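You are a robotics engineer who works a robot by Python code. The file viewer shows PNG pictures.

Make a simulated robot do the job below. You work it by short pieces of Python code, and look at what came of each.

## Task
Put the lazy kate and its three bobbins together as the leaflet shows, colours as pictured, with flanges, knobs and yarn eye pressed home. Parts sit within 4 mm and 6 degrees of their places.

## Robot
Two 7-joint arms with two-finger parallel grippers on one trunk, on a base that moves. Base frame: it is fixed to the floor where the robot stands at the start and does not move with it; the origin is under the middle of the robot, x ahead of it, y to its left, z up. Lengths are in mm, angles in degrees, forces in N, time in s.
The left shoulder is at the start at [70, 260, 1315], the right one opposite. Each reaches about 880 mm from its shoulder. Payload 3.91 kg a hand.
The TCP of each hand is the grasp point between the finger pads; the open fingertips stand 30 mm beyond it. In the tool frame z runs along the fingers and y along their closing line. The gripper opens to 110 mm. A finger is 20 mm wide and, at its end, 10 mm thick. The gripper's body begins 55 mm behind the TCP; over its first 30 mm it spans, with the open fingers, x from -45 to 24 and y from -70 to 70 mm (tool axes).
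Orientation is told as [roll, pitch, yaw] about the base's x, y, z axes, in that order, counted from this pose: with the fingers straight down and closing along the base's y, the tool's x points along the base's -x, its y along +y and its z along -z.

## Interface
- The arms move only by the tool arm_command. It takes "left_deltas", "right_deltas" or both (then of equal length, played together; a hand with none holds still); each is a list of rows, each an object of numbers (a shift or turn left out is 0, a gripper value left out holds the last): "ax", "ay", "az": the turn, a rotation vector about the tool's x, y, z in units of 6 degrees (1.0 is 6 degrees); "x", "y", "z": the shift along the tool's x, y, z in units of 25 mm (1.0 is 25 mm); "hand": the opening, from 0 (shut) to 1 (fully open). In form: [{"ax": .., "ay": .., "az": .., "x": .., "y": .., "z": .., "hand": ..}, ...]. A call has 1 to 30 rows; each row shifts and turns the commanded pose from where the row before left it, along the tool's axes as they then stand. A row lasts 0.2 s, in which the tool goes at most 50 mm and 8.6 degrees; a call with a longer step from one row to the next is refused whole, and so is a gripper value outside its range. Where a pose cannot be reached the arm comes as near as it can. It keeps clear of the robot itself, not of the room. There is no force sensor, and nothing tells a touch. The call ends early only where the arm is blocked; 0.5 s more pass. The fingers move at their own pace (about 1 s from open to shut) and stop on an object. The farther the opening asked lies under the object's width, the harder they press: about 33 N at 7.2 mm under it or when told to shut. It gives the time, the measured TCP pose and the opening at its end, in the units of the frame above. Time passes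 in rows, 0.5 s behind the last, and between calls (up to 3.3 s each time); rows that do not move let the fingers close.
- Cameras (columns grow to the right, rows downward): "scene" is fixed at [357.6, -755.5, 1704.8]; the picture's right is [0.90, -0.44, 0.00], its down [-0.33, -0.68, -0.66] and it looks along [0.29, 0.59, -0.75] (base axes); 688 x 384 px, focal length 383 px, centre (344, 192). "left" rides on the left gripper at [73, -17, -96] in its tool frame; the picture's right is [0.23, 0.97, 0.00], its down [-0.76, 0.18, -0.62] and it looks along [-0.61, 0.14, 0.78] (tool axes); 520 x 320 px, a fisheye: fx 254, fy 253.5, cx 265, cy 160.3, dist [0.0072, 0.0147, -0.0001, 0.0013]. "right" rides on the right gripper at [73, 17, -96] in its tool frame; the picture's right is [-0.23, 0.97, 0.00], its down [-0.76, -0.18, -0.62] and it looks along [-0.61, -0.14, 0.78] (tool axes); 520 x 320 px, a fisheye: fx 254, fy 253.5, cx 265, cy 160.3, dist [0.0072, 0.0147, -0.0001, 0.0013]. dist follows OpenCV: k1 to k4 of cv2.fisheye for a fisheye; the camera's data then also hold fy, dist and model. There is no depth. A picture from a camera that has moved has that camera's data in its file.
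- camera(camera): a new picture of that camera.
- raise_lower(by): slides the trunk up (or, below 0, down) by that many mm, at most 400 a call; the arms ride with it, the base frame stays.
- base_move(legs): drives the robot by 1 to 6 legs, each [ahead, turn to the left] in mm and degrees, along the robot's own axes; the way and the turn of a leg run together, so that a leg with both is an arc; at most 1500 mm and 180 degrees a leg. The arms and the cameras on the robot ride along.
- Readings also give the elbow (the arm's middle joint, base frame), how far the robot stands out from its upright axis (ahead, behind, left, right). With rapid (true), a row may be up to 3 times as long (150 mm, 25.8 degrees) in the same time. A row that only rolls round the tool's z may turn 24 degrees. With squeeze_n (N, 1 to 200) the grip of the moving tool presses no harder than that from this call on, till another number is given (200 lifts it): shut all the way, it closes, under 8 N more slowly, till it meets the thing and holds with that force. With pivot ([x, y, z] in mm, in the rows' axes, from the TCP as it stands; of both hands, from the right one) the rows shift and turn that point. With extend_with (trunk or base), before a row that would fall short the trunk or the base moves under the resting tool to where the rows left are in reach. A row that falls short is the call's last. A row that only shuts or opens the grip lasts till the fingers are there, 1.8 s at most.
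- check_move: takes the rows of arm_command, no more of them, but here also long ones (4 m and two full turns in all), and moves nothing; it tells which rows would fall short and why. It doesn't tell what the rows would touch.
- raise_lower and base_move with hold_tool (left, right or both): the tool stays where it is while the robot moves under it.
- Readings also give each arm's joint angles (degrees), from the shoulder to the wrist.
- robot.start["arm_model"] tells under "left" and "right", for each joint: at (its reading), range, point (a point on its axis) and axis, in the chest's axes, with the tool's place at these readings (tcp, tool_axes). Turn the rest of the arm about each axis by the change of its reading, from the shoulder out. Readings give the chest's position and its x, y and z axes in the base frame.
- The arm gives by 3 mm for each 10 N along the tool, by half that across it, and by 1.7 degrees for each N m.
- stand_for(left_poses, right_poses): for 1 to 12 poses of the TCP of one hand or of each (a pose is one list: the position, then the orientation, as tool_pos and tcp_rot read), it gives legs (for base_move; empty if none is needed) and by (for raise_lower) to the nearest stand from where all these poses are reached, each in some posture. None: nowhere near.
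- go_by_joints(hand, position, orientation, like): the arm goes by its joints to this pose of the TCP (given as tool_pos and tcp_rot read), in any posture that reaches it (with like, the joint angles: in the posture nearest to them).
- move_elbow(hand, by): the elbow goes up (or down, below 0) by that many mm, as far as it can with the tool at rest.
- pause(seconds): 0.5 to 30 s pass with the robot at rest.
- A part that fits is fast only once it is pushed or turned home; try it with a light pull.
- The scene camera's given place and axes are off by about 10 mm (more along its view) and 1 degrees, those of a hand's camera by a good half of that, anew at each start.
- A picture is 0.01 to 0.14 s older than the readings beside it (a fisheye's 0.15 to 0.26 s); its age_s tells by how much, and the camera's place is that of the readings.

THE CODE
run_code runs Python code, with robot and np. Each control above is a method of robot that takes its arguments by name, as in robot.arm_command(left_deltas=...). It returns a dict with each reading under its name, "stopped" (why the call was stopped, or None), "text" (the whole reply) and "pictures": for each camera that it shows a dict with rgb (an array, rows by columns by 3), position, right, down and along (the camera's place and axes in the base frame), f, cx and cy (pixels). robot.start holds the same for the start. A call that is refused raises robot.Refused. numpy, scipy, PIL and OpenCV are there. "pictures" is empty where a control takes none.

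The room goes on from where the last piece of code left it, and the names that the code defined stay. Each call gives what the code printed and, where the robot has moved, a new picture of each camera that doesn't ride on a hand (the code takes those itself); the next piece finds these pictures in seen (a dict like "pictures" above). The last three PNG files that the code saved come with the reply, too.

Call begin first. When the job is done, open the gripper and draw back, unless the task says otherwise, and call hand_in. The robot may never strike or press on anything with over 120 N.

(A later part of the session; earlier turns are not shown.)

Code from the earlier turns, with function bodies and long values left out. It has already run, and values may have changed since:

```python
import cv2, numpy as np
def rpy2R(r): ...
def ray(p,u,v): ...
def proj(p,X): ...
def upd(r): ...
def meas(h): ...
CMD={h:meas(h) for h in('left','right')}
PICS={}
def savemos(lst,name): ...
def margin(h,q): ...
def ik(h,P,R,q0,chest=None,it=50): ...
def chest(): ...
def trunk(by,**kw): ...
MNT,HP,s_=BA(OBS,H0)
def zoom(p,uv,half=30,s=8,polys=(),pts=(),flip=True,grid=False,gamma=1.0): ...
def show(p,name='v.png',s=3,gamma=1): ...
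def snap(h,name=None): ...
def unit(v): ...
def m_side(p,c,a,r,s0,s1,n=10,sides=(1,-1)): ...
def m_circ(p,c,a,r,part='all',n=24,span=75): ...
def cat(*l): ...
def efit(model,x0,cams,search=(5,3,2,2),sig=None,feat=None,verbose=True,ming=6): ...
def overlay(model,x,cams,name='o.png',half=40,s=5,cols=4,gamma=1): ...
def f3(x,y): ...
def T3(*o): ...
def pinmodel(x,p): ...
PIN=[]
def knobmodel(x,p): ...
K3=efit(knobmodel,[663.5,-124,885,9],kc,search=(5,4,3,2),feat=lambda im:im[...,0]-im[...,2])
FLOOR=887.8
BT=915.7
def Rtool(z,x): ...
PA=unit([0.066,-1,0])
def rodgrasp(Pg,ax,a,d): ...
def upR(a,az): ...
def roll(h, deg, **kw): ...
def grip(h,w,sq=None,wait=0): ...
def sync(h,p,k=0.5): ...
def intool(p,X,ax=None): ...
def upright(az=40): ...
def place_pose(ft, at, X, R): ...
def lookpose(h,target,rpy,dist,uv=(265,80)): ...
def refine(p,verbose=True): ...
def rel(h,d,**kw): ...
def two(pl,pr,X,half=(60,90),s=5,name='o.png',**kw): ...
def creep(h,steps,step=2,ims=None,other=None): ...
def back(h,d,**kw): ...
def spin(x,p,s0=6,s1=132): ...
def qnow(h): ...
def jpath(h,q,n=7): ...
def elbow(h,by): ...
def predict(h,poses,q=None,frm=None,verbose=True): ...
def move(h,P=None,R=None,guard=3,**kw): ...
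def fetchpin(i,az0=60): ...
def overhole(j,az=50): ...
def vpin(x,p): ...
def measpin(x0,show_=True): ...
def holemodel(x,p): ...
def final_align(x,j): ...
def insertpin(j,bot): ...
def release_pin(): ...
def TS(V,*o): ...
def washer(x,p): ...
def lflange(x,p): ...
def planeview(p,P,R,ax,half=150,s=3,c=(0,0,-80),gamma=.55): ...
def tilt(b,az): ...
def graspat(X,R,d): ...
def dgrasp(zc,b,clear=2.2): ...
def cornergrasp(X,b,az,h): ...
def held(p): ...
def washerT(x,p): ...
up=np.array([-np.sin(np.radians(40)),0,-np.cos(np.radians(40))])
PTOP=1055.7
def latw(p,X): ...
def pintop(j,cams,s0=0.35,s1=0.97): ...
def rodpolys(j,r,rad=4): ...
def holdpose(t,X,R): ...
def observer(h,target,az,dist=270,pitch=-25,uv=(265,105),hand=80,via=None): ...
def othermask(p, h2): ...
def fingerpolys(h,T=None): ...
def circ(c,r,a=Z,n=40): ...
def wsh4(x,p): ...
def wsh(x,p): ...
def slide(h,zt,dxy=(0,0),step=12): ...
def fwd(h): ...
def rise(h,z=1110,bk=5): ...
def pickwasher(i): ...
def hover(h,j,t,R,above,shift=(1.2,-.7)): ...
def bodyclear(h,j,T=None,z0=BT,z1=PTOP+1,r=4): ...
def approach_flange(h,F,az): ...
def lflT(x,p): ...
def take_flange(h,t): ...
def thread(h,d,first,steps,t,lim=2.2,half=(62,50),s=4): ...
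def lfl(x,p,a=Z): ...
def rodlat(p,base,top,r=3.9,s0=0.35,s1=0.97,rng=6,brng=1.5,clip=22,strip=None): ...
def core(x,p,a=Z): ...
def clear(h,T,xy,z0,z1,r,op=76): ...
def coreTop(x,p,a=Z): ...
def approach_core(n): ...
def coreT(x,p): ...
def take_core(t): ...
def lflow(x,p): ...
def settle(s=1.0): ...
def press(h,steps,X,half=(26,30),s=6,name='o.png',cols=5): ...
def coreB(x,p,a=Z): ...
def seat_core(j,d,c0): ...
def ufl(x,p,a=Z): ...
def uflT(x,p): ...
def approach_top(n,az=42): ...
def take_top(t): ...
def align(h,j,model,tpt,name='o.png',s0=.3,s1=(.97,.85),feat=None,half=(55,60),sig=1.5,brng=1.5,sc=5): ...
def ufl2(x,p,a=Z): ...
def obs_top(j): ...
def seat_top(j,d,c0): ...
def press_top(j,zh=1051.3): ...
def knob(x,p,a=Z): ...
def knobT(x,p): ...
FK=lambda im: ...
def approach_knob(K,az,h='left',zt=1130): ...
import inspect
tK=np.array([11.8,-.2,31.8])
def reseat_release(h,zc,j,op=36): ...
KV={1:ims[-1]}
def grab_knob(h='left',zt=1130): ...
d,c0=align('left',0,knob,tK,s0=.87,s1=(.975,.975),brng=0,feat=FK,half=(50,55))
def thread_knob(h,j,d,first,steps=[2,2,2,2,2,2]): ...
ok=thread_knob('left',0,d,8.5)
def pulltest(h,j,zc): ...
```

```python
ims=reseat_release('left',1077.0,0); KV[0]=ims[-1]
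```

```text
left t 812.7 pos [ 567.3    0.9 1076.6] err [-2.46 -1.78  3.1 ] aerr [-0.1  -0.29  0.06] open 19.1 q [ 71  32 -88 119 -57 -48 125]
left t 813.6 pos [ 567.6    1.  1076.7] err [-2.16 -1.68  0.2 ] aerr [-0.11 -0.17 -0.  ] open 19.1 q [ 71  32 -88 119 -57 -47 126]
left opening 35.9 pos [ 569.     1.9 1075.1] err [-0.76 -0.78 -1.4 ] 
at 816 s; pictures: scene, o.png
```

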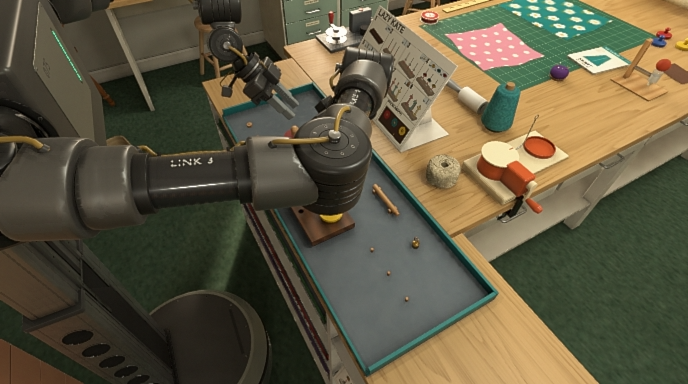

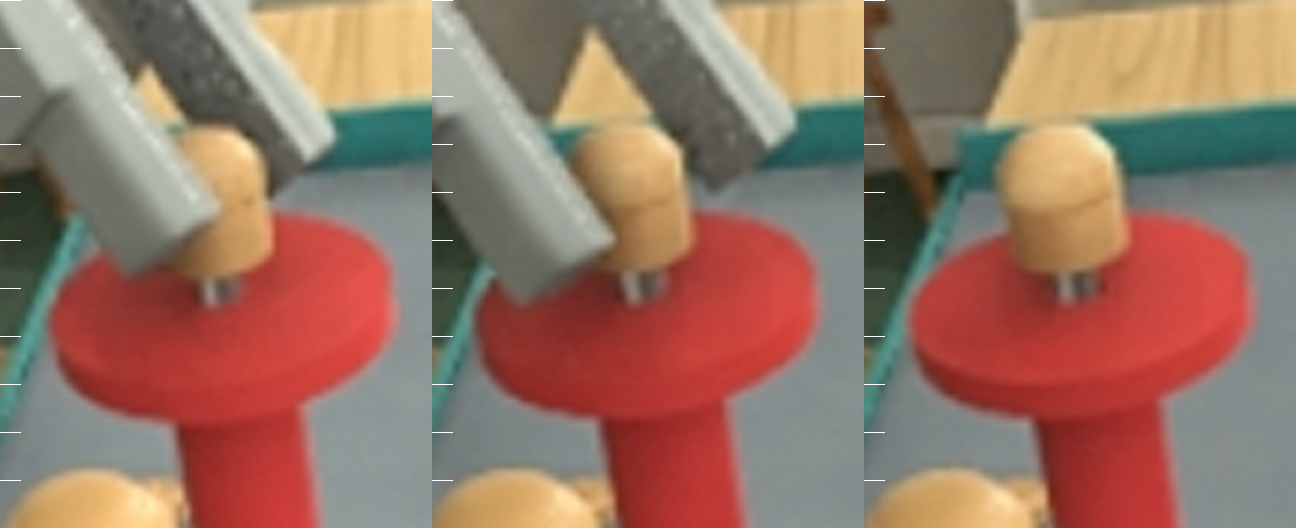

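```python
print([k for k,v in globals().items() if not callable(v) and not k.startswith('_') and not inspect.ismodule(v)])
def cylpts(xy,z0,z1,r,n=24,dz=4):
    th=np.linspace(0,2*np.pi,n,endpoint=False); zs=np.linspace(z0,z1,max(2,int((z1-z0)/dz)+1))
    return np.array([[xy[0]+r*np.cos(a),xy[1]+r*np.sin(a),z] for a in th for z in zs])
OB=np.vstack([np.vstack([cylpts(HP[j],1027,1036,30.5,40),cylpts(HP[j],925,935,30.5,40),cylpts(HP[j],935,1027,13),cylpts(HP[j],1036,1068,10.5)]) for j in range(3)])
def gclear(h,T,pts=None,op=36,detail=False):
    P,R=T; pts=OB if pts is None else pts; X=(pts-P)@R; sy=-17 if h=='left' else 17
    boxes=[([-24,-57,-100],[25,57,-54]),([-45,-17,-96],[0,17,-54]),([-36,-36,-160],[36,36,-100]),([30,sy-15,-128],[94,sy+15,-96]),([-50,-50,-330],[50,50,-150]),([-11,op/2,-55],[11,op/2+16,30]),([-11,-op/2-16,-55],[11,-op/2,30])]
    d=[np.linalg.norm(np.maximum(0,np.maximum(np.array(a)-X,X-np.array(b))),axis=1).min() for a,b in boxes]
    return np.round(d,0) if detail else float(round(min(d),1))
print(chest(),qnow('left'),qnow('right'))
F3=np.r_[K3[:2],FLOOR]
for h,azs in (('left',[-90,-100,-110,-120,-130]),('right',[100,110,120,130,140])):
    for az in azs:
        Pg,R,tF=cornergrasp(F3+[0,0,12],40,az,9.8)
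        out=[]
        for dx,cz in ((0,1399),(0,1300),(0,1250),(57,1399),(57,1335),(57,1280),(57,1250)):
            ch=chest()+[dx,0,0]; ch[2]=cz
            q,e=ik(h,Pg,R,[70,30,-95,70,-40,0,60],ch); out.append(int(margin(h,q).min()) if e<1 else -int(e))
        print(h,az,gclear(h,(Pg,R),detail=True),out,q.round())
```

```text
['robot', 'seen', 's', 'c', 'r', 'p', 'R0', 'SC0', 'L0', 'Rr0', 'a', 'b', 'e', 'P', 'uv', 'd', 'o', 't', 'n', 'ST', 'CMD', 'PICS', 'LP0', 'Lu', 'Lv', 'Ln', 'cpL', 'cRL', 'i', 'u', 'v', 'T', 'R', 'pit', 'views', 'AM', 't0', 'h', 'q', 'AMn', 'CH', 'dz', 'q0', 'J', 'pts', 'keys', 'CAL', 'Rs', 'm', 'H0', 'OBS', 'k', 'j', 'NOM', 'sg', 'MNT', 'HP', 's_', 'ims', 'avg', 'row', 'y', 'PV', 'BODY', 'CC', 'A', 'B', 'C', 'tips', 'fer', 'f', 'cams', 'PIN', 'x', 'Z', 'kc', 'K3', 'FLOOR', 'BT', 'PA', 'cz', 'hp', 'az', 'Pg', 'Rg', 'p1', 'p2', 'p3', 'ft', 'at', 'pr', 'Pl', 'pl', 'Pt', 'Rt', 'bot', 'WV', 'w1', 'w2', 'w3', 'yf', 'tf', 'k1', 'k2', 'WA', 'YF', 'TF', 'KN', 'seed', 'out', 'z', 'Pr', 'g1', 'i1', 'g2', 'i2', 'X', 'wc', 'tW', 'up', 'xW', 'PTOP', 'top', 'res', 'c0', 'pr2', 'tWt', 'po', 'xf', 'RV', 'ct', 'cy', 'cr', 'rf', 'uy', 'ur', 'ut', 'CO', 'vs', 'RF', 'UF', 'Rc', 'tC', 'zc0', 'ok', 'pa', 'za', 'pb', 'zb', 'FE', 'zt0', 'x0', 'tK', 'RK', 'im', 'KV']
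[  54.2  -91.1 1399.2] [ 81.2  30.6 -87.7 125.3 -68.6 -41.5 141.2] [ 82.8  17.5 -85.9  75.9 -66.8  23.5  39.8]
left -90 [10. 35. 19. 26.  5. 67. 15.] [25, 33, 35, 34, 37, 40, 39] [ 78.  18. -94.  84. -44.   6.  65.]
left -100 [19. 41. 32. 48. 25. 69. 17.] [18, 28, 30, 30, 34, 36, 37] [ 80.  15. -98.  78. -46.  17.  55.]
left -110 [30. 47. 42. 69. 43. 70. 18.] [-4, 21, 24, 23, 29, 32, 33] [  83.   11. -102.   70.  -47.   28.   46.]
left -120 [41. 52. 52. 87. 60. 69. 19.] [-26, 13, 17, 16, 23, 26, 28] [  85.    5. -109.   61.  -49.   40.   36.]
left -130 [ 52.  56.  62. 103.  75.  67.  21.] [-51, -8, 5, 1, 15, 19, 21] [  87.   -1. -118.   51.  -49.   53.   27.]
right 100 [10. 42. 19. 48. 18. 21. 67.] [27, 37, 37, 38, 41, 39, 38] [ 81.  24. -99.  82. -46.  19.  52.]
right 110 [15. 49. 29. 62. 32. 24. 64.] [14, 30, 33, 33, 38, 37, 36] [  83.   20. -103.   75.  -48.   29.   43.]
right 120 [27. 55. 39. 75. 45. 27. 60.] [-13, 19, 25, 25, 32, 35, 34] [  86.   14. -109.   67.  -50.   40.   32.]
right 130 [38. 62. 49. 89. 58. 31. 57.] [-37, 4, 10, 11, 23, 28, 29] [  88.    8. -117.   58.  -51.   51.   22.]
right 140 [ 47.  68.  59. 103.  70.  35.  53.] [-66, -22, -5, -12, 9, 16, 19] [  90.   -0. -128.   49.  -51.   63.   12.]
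at 816 s; pictures: none, as the robot has not moved
```

```python
OB2=np.vstack([np.vstack([cylpts(HP[j],1027,1036,30.5,40),cylpts(HP[j],1036,1068,10.5)]) for j in range(2)])
for h,azs in (('left',[-25,-33,-45,-55,-65]),('right',[30,40,55,70,90])):
    for az in azs:
        R=tilt(40,az); P=holdpose(tK,np.r_[HP[2][:2],PTOP-11],R); out=[]
        for dx,cz in ((0,1399),(0,1300),(57,1399),(57,1335),(57,1280)):
            ch=chest()+[dx,0,0]; ch[2]=cz
            q,e=ik(h,P,R,[78,20,-94,110,-60,-45,130],ch); out.append((int(margin(h,q).min()) if e<1 else -int(e),int(q[6])))
        print(h,az,gclear(h,(P,R),OB2,detail=True),out,q.round())
```

```text
left -25 [ 42.  78.  90. 110. 131.  42.  85.] [(15, 151), (3, 168), (0, 172), (3, -168), (4, -167)] [ 119.  -17. -117.  112.  -56.  -25. -167.]
left -33 [ 36.  74.  80. 100. 122.  44.  82.] [(22, 138), (15, 156), (14, 157), (2, 169), (-2, 174)] [102.  -7. -99. 112. -72. -33. 174.]
left -45 [ 34.  68.  69.  83. 110.  45.  78.] [(27, 119), (25, 137), (25, 133), (23, 147), (17, 154)] [ 101.   -1. -100.  113.  -60.  -31.  155.]
left -55 [ 35.  66.  63.  68. 104.  46.  74.] [(30, 106), (29, 122), (29, 116), (28, 129), (27, 137)] [ 98.   4. -97. 112. -55. -27. 138.]
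left -65 [38. 64. 62. 54. 98. 50. 69.] [(31, 95), (31, 109), (32, 102), (31, 114), (31, 121)] [ 94.   8. -95. 111. -52. -21. 122.]
right 30 [ 95. 113. 145. 154. 190.  40.  85.] [(24, 126), (17, 146), (14, 140), (8, 157), (5, 164)] [ 113.   25. -119.  139.  -52.  -38.  165.]
right 40 [103. 116. 151. 163. 198.  41.  81.] [(26, 109), (19, 128), (15, 117), (10, 134), (7, 143)] [ 103.   36. -106.  137.  -54.  -32.  144.]
right 55 [116. 120. 161. 175. 208.  45.  75.] [(30, 91), (24, 106), (19, 96), (14, 108), (11, 117)] [ 94.  43. -95. 132. -52. -20. 118.]
right 70 [127. 124. 169. 184. 217.  52.  70.] [(37, 77), (30, 88), (25, 80), (20, 90), (17, 98)] [ 92.  46. -92. 126. -49.  -6.  98.]
right 90 [134. 128. 175. 191. 223.  60.  62.] [(41, 59), (35, 68), (34, 63), (30, 70), (27, 76)] [ 93.  44. -94. 116. -49.  12.  77.]
at 816 s; pictures: none, as the robot has not moved
```

```python
rel('right',[0,0,40],verbose=False)
move('right',[600,-350,1255],rpy2R([0,-25,80]))
move('left',[680,-40,1240],tilt(40,-85))
trunk(-100)
Pg,R,tF=cornergrasp(F3+[0,0,12],40,-110,9.8)
print(Pg,[gclear('left',(Pg+[0,0,z],R)) for z in (0,20,40,80,120,160,200)])
predict('left',[(np.r_[Pg[:2],1130],R),(Pg,R)])
print([gclear('left',(Pg+[12,0,z],R)) for z in (0,20,40,80,120,160,200)])
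```

```text
right t 819.2 pos [ 602.5 -350.7 1255. ] err [ 2.5 -0.7  0. ] aerr [0.05 0.27 0.03] open 79.8 q [104  47 -94 100 -72  22  68]
left t 821.1 pos [ 678.3  -40.5 1239.7] err [-1.7 -0.5 -0.3] aerr [-0.01  0.15 -0.23] open 35.9 q [ 92  23 -82  77 -63  19  65]
chest [52.5, -91.8, 1296.0] None [-808.0, 132.0]
[ 667.36 -114.12  919.41] [18.0, 17.3, 16.4, 23.1, 17.3, 22.4, 43.6]
 pred [ 667.36 -114.12 1130.  ] [ 101.    6. -106.   58.  -52.   48.   49.] worst margin 28
 pred [ 667.36 -114.12  919.41] [  81.   -1. -118.   41.  -38.   47.   42.] worst margin 22
[29.7, 28.6, 25.2, 30.4, 28.6, 32.6, 54.3]
at 823 s; pictures: scene
```

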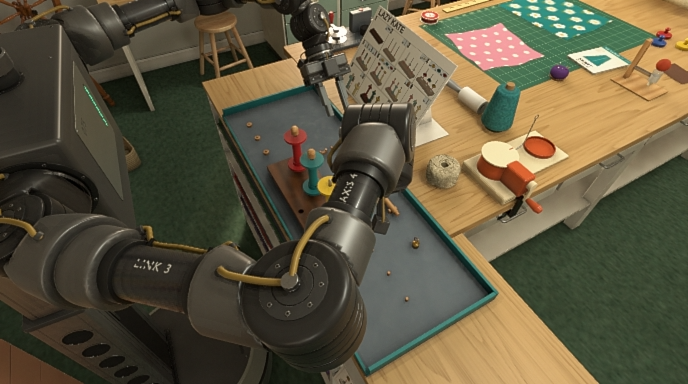

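```python
move('left',np.r_[Pg[:2]+[10,0],1130],R,hand=36,verbose=False); move('left',Pg+[10,0,75],verbose=False,step=25); move('left',Pg+[0,0,42],hold=3,step=15); settle(.6); p0=snap('left'); sync('left',p0,.6)
x=efit(knob,F3,[p0],search=(4,3,2),sig=[1.5,1.5,.5],feat=FK); print(x-F3)
overlay(knob,x,[p0],half=(70,55),s=5); show(p0,'a.png',2)
```

```text
left t 827.2 pos [ 668.2 -115.3  959.3] err [ 0.84 -1.18 -2.11] aerr [ 0.15  0.11 -0.13] open 35.9 q [  82    0 -106   42  -54   42   32]
fit [ 663.82 -124.66  887.41] n [26] med px 0.1
[ 0.43  0.38 -0.39]
at 828 s; pictures: scene, o.png, a.png
```

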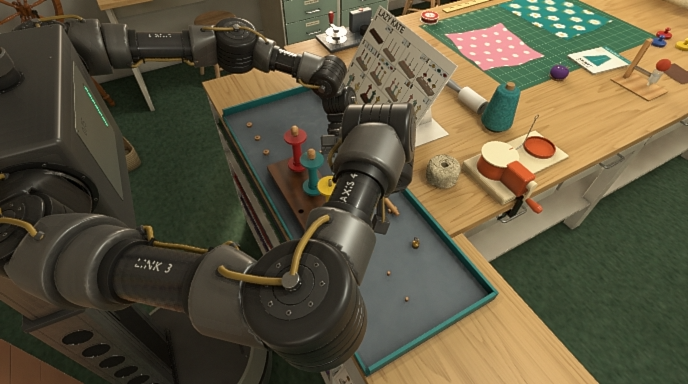

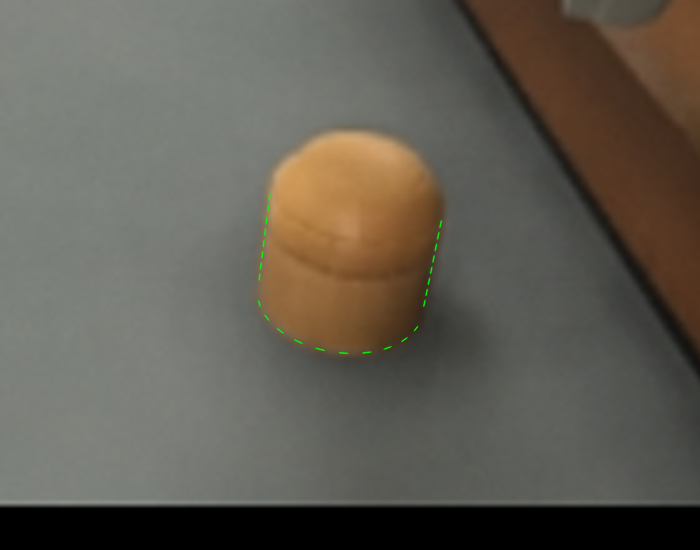

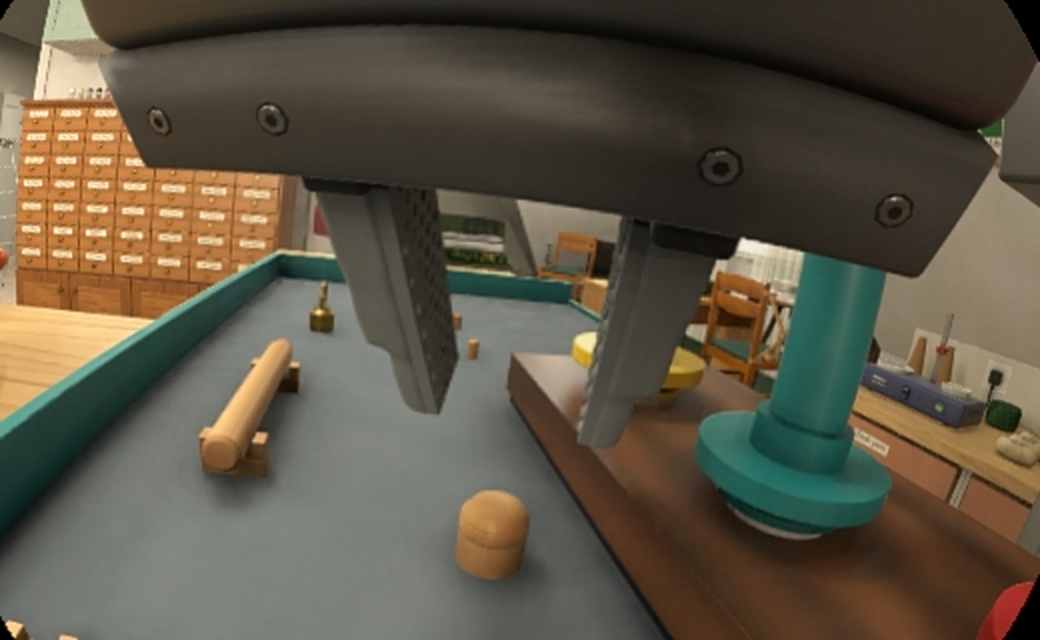

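```python
def onz(p,u,v,z):
    d=ray(p,u,v); return p['position']+d*(z-p['position'][2])/d[2]
e1=onz(p0,512/2,354/2,BT); e2=onz(p0,735/2,630/2,BT); e3=onz(p0,665/2,632/2,FLOOR); e4=onz(p0,509/2,397/2,FLOOR); print(e1,e2,e3,e4)
BD=np.array([e1+(e2-e1)*s-[0,0,z] for s in np.linspace(0,1.5,100) for z in (0,10,20)])
for op in (36,30): print(op,gclear('left',(Pg,R),BD,op=op,detail=True))
PICS['k3']=p0
```

```text
[ 574.22 -503.3   915.7 ] [637.93 188.75 915.7 ] [655.64 254.14 887.8 ] [  268.19 -1834.65   887.8 ]
36 [33. 67. 73. 63. 97. 68. 17.]
30 [33. 67. 73. 63. 97. 65. 20.]
at 828 s; pictures: none, as the robot has not moved
```

```python
print(p0['position'],p0['along'],p0['down'],p0['right'])
print(proj(p0,F3),ray(p0,*proj(p0,F3)),unit(F3-p0['position']))
print(onz(p0,*proj(p0,F3),FLOOR), p0['rgb'].shape)
print(proj(p0,e1),proj(p0,e2))
```

```text
[693.51  -5.59 986.33] [-0.2  -0.96 -0.21] [ 0.1  -0.23  0.97] [ 0.97 -0.18 -0.14]
[274.63  41.7 ] [-0.19 -0.76 -0.62] [-0.19 -0.76 -0.62]
[ 663.38 -125.04  887.8 ] (320, 520, 3)
[256. 177.] [ -760.73 -1387.8 ]
at 828 s; pictures: none, as the robot has not moved
```

```python
def onzs(p,x,y,z,s=2): return onz(p,519.5-(x+.5)/s,319.5-(y+.5)/s,z)
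e1=onzs(p0,512,354,BT); e2=onzs(p0,735,630,BT); e3=onzs(p0,665,632,FLOOR); e4=onzs(p0,509,397,FLOOR); print(e1,e2,e3,e4)
BD=np.array([e1+(e2-e1)*s-[0,0,z] for s in np.linspace(0,1.5,100) for z in (0,10,20)])
BD2=np.array([e4+(e3-e4)*s+[0,0,z] for s in np.linspace(0,1.5,100) for z in (0,10,20,28)])
for op in (36,30): print(op,gclear('left',(Pg,R),BD,op=op,detail=True),gclear('left',(Pg,R),BD2,op=op,detail=True))
print('eye base',onzs(p0,321,331,FLOOR))
```

```text
[ 637.5  -247.69  915.7 ] [626.81 -61.69 915.7 ] [621.48 -87.99 887.8 ] [ 632.93 -258.92  887.8 ]
36 [30. 57. 70. 62. 97. 43.  0.] [ 32.  62.  75.  69. 105.  49.   3.]
30 [30. 57. 70. 62. 97. 40.  0.] [ 32.  62.  75.  69. 105.  47.   6.]
eye base [ 751.87 -355.26  887.8 ]
at 828 s; pictures: none, as the robot has not moved
```

```python
grip('left',28,wait=1)
move('left',Pg+[0,0,22],step=8,hold=2); p=snap('left'); sync('left',p,.4)
x=efit(knob,F3,[p],search=(3,2,2),sig=[1,1,.7],feat=FK); print(intool(p,x)+up*22)
move('left',Pg+[0,0,8],step=5,hold=2); p=snap('left'); sync('left',p,.3)
x=efit(knob,F3,[p],search=(3,2,2),sig=[1,1,.7],feat=FK); print(intool(p,x)+up*8)
overlay(knob,x,[p],half=(90,70),s=6)
```

```text
left opening 27.9 pos [ 668.6 -115.4  959.2] err [ 0.43 -0.94 -0.94] 
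left t 829.7 pos [ 667.7 -113.2  941.2] err [ 0.34  0.92 -0.21] aerr [ 0.13  0.1  -0.09] open 27.9 q [  81   -1 -107   39  -52   43   31]
fit [ 663.58 -125.12  886.64] n [26] med px 0.1
[11.51  0.01 31.66]
left t 830.8 pos [ 667.6 -113.3  927.7] err [0.24 0.82 0.29] aerr [ 0.08  0.01 -0.11] open 27.9 q [  80   -2 -109   36  -51   44   31]
fit [ 663.07 -125.14  887.42] n [26] med px 0.1
[11.46  0.02 32.62]
at 831 s; pictures: scene, o.png
```

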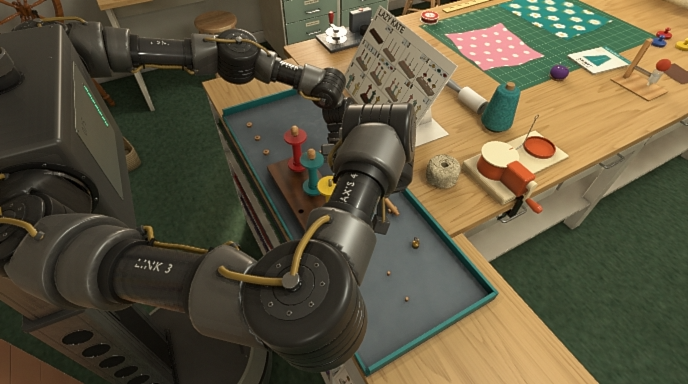

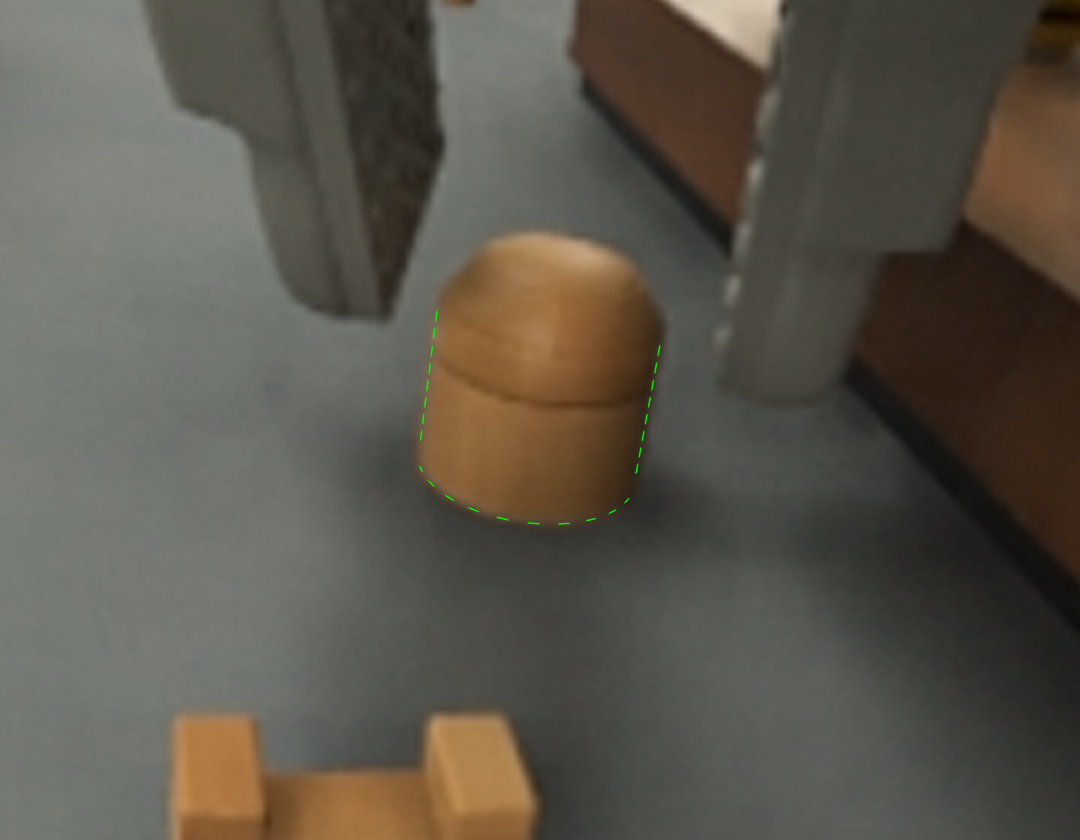

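```python
move('left',Pg,step=4,hold=2)
grip('left',0,sq=200,wait=3)
rel('left',[0,0,8],step=3,hold=1,verbose=False); rel('left',[6,0,20],step=7,hold=2); p3=snap('left')
x=efit(knobT,np.r_[11.4,0,31.7,np.radians(40),0],[held(p3)],search=(3,2,2),sig=[1,1,1,.05,.05],feat=FK); print(x[:3],np.degrees(x[3:]))
move('left',np.r_[Pg[:2]+[10,0],1130],step=25)
overlay(knobT,x,[held(p3)],half=(70,55),s=6)
RK2=tilt(40,-52)
Rr=rpy2R([0,-40,72]); Pr=lookpose('right',np.r_[HP[2][:2],PTOP+10],Rr,255,(265,122)); print(Pr)
predict('right',[(Pr,Rr)]); Ph=holdpose(tK,np.r_[HP[2][:2],PTOP+12],RK2); predict('left',[(Ph+[0,0,25],RK2),(Ph,RK2)])
```

```text
left t 831.9 pos [ 668.1 -114.1  920.1] err [0.74 0.02 0.69] aerr [ 0.1   0.09 -0.06] open 27.9 q [  79   -3 -110   34  -50   46   31]
left opening 18.8 pos [ 668.3 -114.3  920. ] err [ 0.94 -0.18  0.59] 
left t 835.6 pos [ 672.6 -113.   947.4] err [-0.76  1.12 -0.01] aerr [ 0.1   0.09 -0.06] open 18.8 q [  82   -2 -109   37  -52   45   31]
fit [11.74 -0.4  31.96  0.69 -0.01] n [11] med px 0.08
[11.74 -0.4  31.96] [39.69 -0.7 ]
left t 837.8 pos [ 676.8 -114.1 1129.9] err [-0.56  0.02 -0.1 ] aerr [ 0.12 -0.16  0.14] open 18.8 q [ 98   2 -99  48 -66  47  37]
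[ 537.85 -309.09 1126.65]
 pred [ 537.85 -309.09 1126.65] [100.  59. -96. 123. -49.  10.  87.] worst margin 21
 pred [ 583.96 -194.83 1124.65] [ 97.   6. -92. 102. -58. -21. 131.] worst margin 25
 pred [ 583.96 -194.83 1099.65] [ 97.   5. -96. 102. -54. -22. 130.] worst margin 28
at 838 s; pictures: scene, o.png
```

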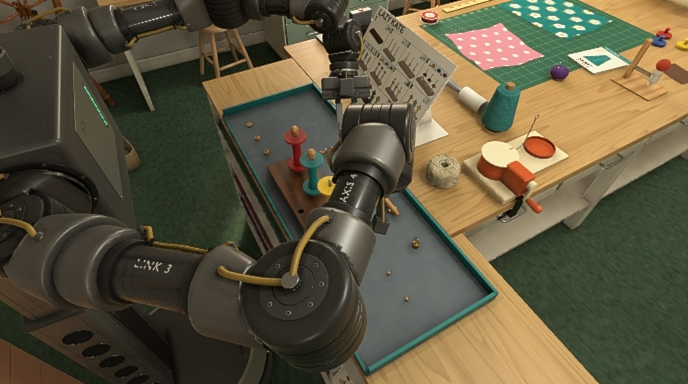

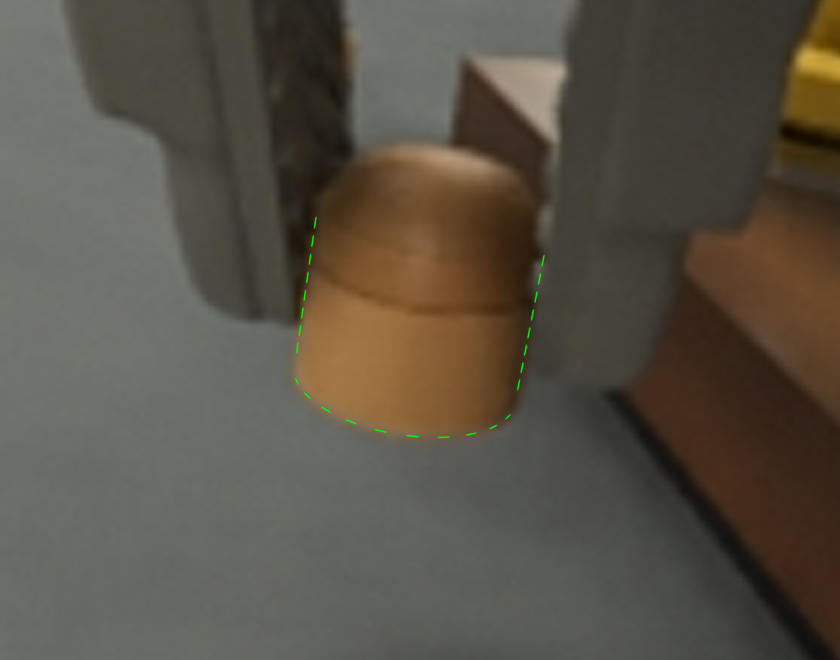

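```python
hover('left',2,tK,RK2,12,shift=(.8,-.6))
observer('right',np.r_[HP[2][:2],PTOP+10],76,dist=255,pitch=-40,uv=(265,122))
settle(1.0)
d,c0=align('left',2,knob,tK,s0=.87,s1=(.975,.975),brng=0,feat=None,half=(50,55))
```

```text
left t 841.5 pos [ 584.1 -195.1 1098.6] err [-0.66  0.33 -1.05] aerr [ 0.23 -0.3  -0.18] open 18.8 q [ 85   5 -80 100 -68 -28 123]
right t 842.8 pos [ 547.2 -313.6 1125.7] err [ 1.88 -1.07 -0.95] aerr [-0.02 -0.07  0.04] open 79.8 q [ 94  58 -88 119 -54  13  81]
  part-pred [-0.51  0.11 -0.09] rod top -0.8 base 0.0 score 1.73 lateral need -0.58
  part-pred [0.07 0.18 0.49] rod top 1.1 base 0.0 score 1.59 lateral need 1.96
need shift [-1.74  0.94] | by model [-1.86  0.64] lean [-1.16  0.04] height 11.16960577632608
at 844 s; pictures: scene, o.png
```

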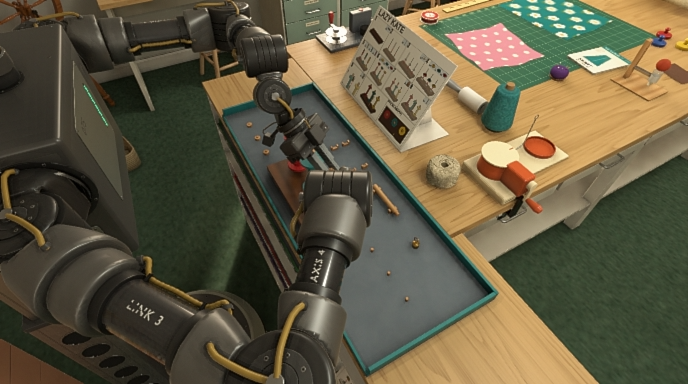

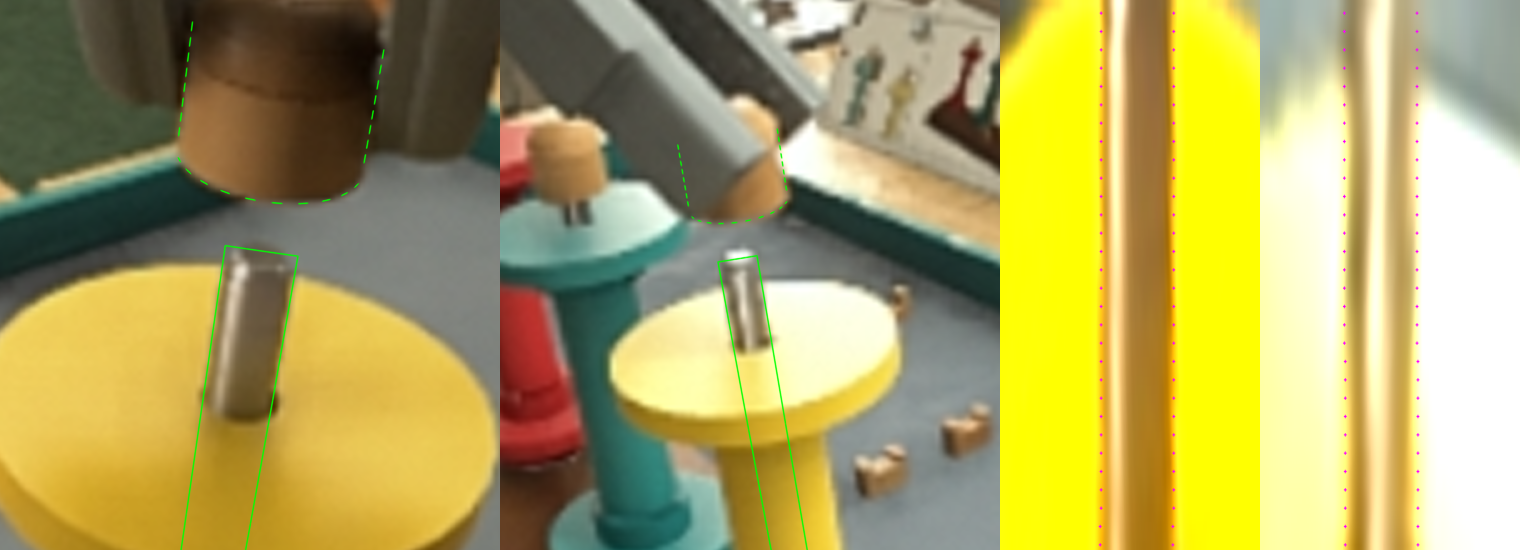

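```python
rel('left',[d[0],d[1],-7],step=4,hold=2); settle(1.2)
d,c0=align('left',2,knob,tK,s0=.87,s1=(.965,.975),brng=0,feat=None,half=(50,55))
```

```text
left t 844.8 pos [ 582.8 -194.2 1092.9] err [-0.22  0.29  0.25] aerr [ 0.23 -0.3  -0.18] open 18.8 q [ 85   5 -80 100 -67 -29 123]
  part-pred [-0.33 -0.2  -0.27] rod top -1.4 base 0.0 score 1.74 lateral need -0.65
  part-pred [0.24 0.12 0.48] rod top 1.1 base 0.0 score 1.61 lateral need 0.49
need shift [-0.64 -0.29] | by model [-0.65 -0.81] lean [-1.4  -0.57] height 4.884531266814292
at 846 s; pictures: scene, o.png
```

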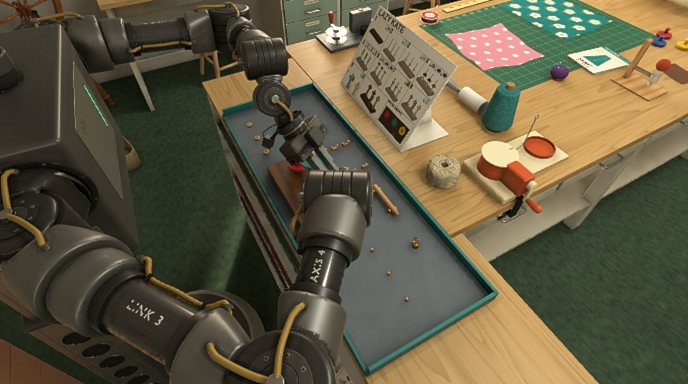

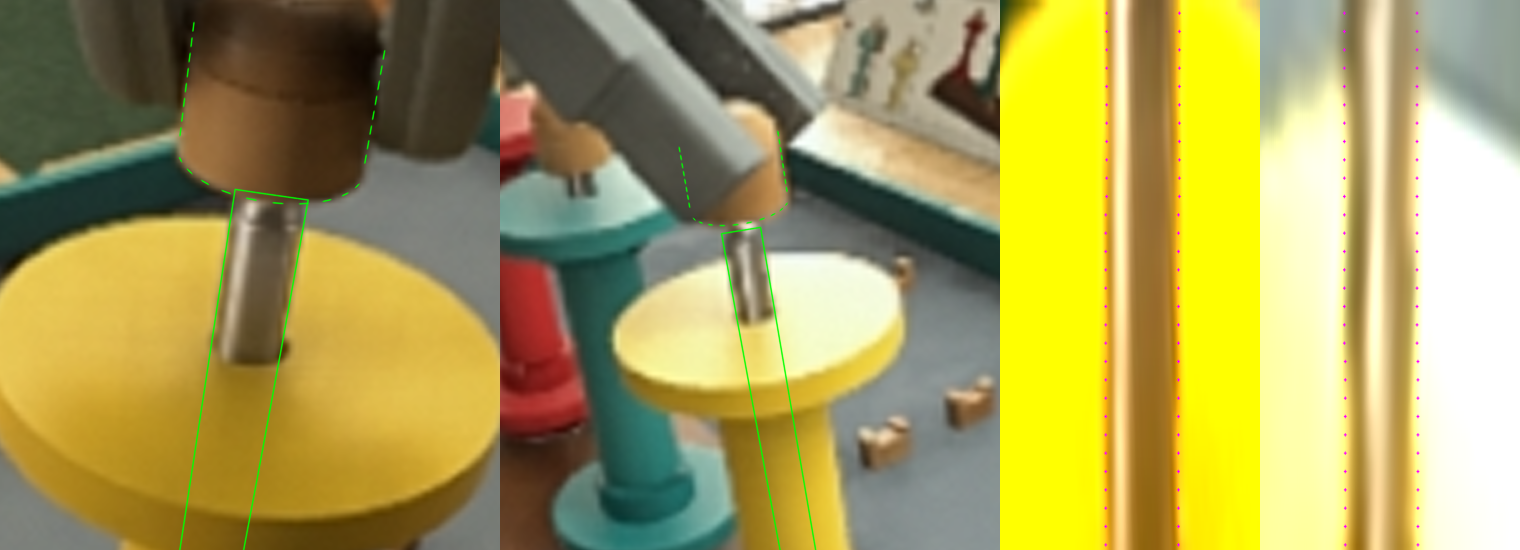

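```python
ok=thread_knob('left',2,d*.8,1.5)
if ok: press('left',[2,2,2,2,2,1.3],np.r_[HP[2][:2],PTOP-4],half=(24,30),s=6,cols=6)
```

```text
left t 846.7 pos [ 583.  -194.1 1090.8] err [ 0.49  0.62 -0.35] aerr [ 0.23 -0.3  -0.18] open 18.8 q [ 84   5 -81 100 -67 -29 123]
cmd z 1089.1 err [-0.21 -0.15  0.29] aerr [ 0.28 -0.27 -0.16] open 18.8
cmd z 1087.1 err [ 0.43 -0.37  0.09] aerr [ 0.25 -0.3  -0.19] open 18.8
cmd z 1085.1 err [ 0.89 -1.17 -0.48] aerr [ 0.22 -0.31 -0.17] open 18.8
cmd z 1083.1 err [ 0.37 -1.07  0.1 ] aerr [ 0.27 -0.26 -0.19] open 18.8
cmd z 1081.1 err [-0.76 -1.06 -0.54] aerr [ 0.2  -0.27 -0.16] open 18.8
cmd z 1079.1 err [ 0.44 -1.71 -0.77] aerr [ 0.21 -0.25 -0.16] open 18.8
knob bottom cmd -8.5
cmd z 1077.1 tcp z 1077.7 err [ 0.05 -1.46  0.51] aerr [ 0.2  -0.28 -0.15] open 18.8
cmd z 1075.1 tcp z 1077.2 err [ 0.07 -0.85  2.07] aerr [ 0.28 -0.44 -0.1 ] open 18.8
cmd z 1073.1 tcp z 1077.3 err [-0.36 -2.06  4.2 ] aerr [ 0.04 -0.51 -0.1 ] open 18.8
cmd z 1071.1 tcp z 1077.3 err [ 0.69 -1.8   6.17] aerr [-0.01 -0.63 -0.14] open 18.8
cmd z 1069.1 tcp z 1076.7 err [-0.84 -1.08  7.51] aerr [-0.49 -0.88  0.02] open 18.8
cmd z 1067.8 tcp z 1076.7 err [-0.63 -1.16  8.85] aerr [-0.61 -0.95  0.02] open 18.8
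at 859 s; pictures: scene, a.png, o.png
```

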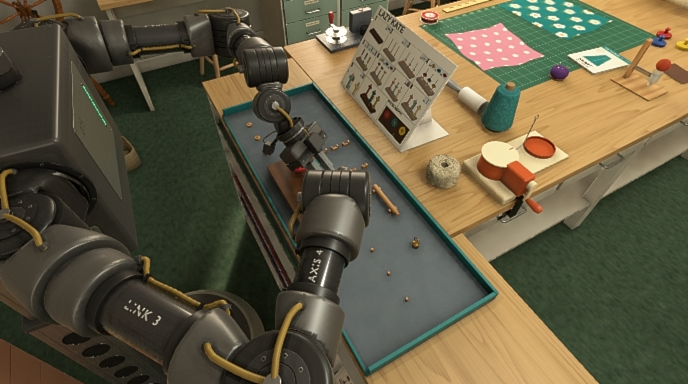

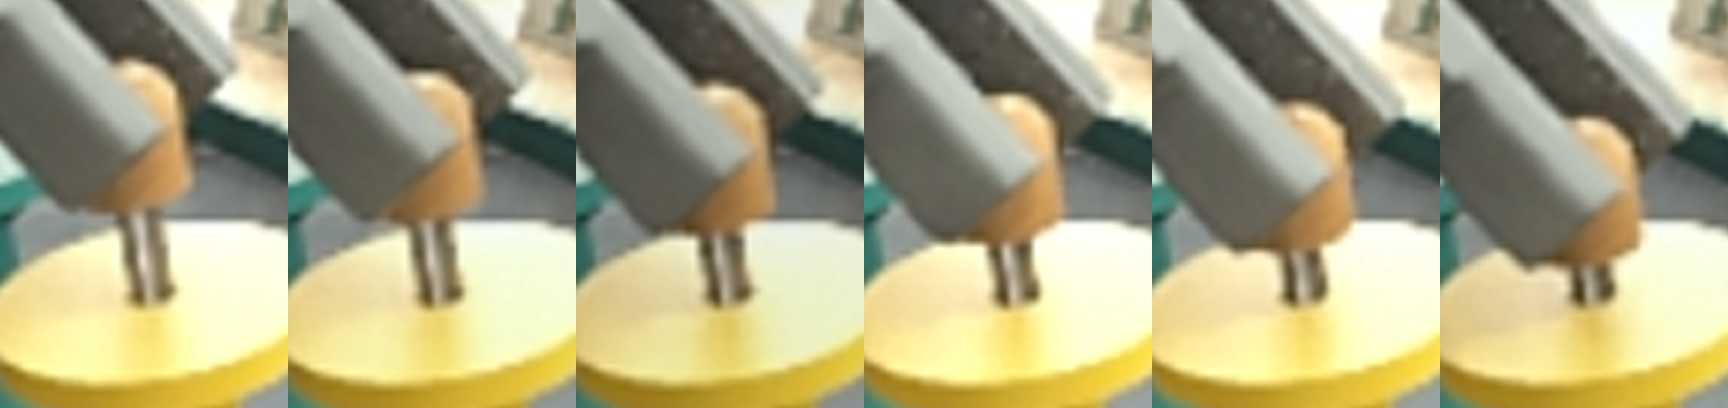

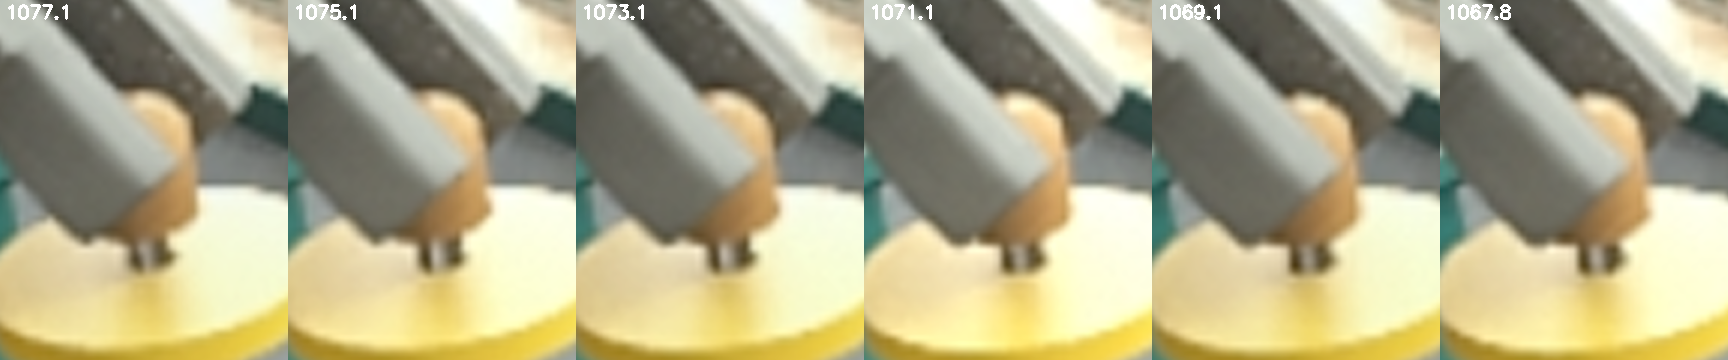

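```python
pulltest('left',2,1076.9)
```

```text
left t 859.9 pos [ 583.2 -196.  1078. ] err [ 0.69 -1.28  1.1 ] aerr [-0.02 -0.3  -0.11] open 18.8 q [ 83   5 -82 100 -65 -31 121]
left t 861.0 pos [ 583.8 -195.9 1079.2] err [ 1.29 -1.18 -0.2 ] aerr [-0.06 -0.24 -0.07] open 18.8 q [ 83   6 -82 100 -65 -30 122]
left t 862.1 pos [ 583.5 -196.4 1082.6] err [ 0.99 -1.68  0.7 ] aerr [-0.02 -0.3  -0.11] open 18.8 q [ 84   5 -82 100 -66 -30 122]
at 862 s; pictures: scene, o.png
```

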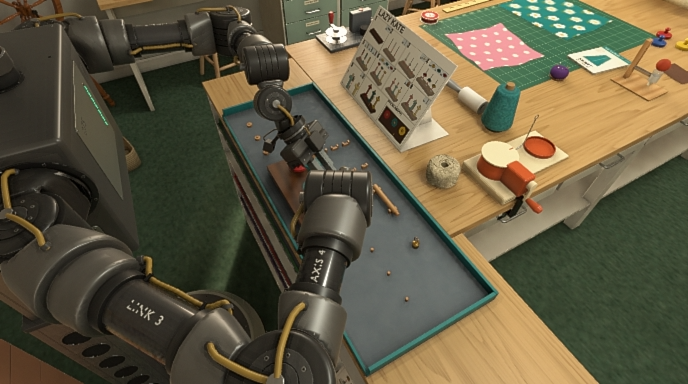

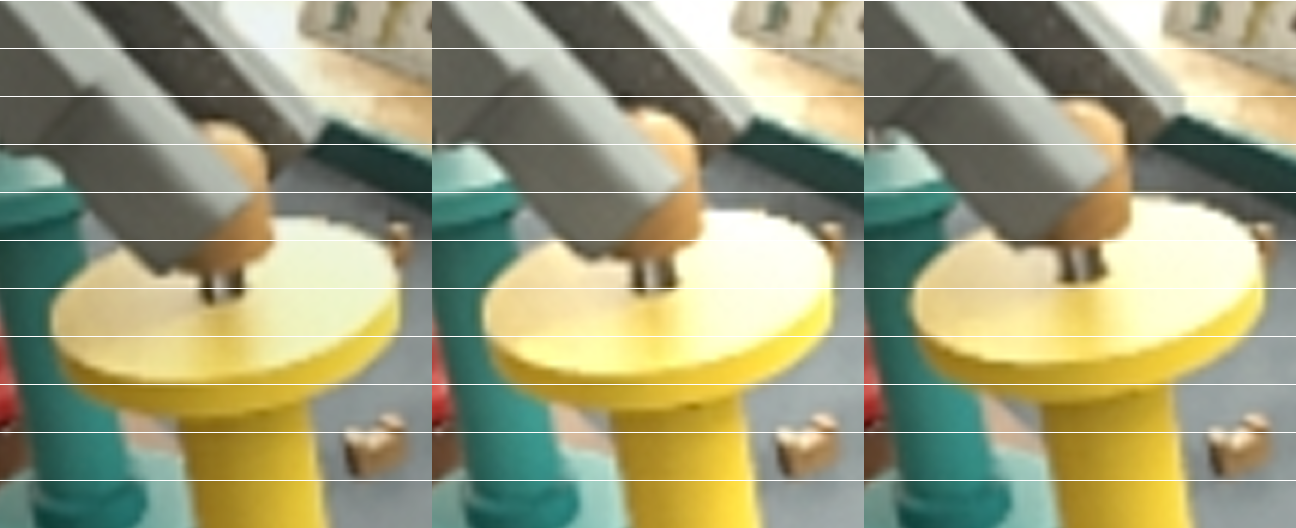

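```python
ims=reseat_release('left',1077.0,2); KV[2]=ims[-1]
show(ims[-1],'a.png',2)
print(PA, PIN)
```

```text
left t 864.0 pos [ 582.7 -196.  1076.2] err [ 0.19 -1.28  2.7 ] aerr [-0.13 -0.49  0.06] open 18.8 q [ 83   5 -82 100 -65 -31 121]
left t 864.9 pos [ 582.8 -196.  1076.3] err [ 0.29 -1.28 -0.2 ] aerr [-0.1  -0.37 -0.11] open 18.8 q [ 83   5 -82 100 -65 -31 121]
left opening 35.8 pos [ 582.2 -196.4 1076. ] err [-0.31 -1.68 -0.5 ] 
[ 0.07 -1.    0.  ] [array([676.79,  39.34, 901.66,   0.07,   0.  ,   3.06,   6.6 ]), array([716.42,  41.61, 902.17,   0.07,   0.  ,   3.02,   6.08]), array([756.18,  43.74, 902.69,   0.07,  -0.  ,   2.92,   5.86])]
at 868 s; pictures: scene, o.png, a.png
```

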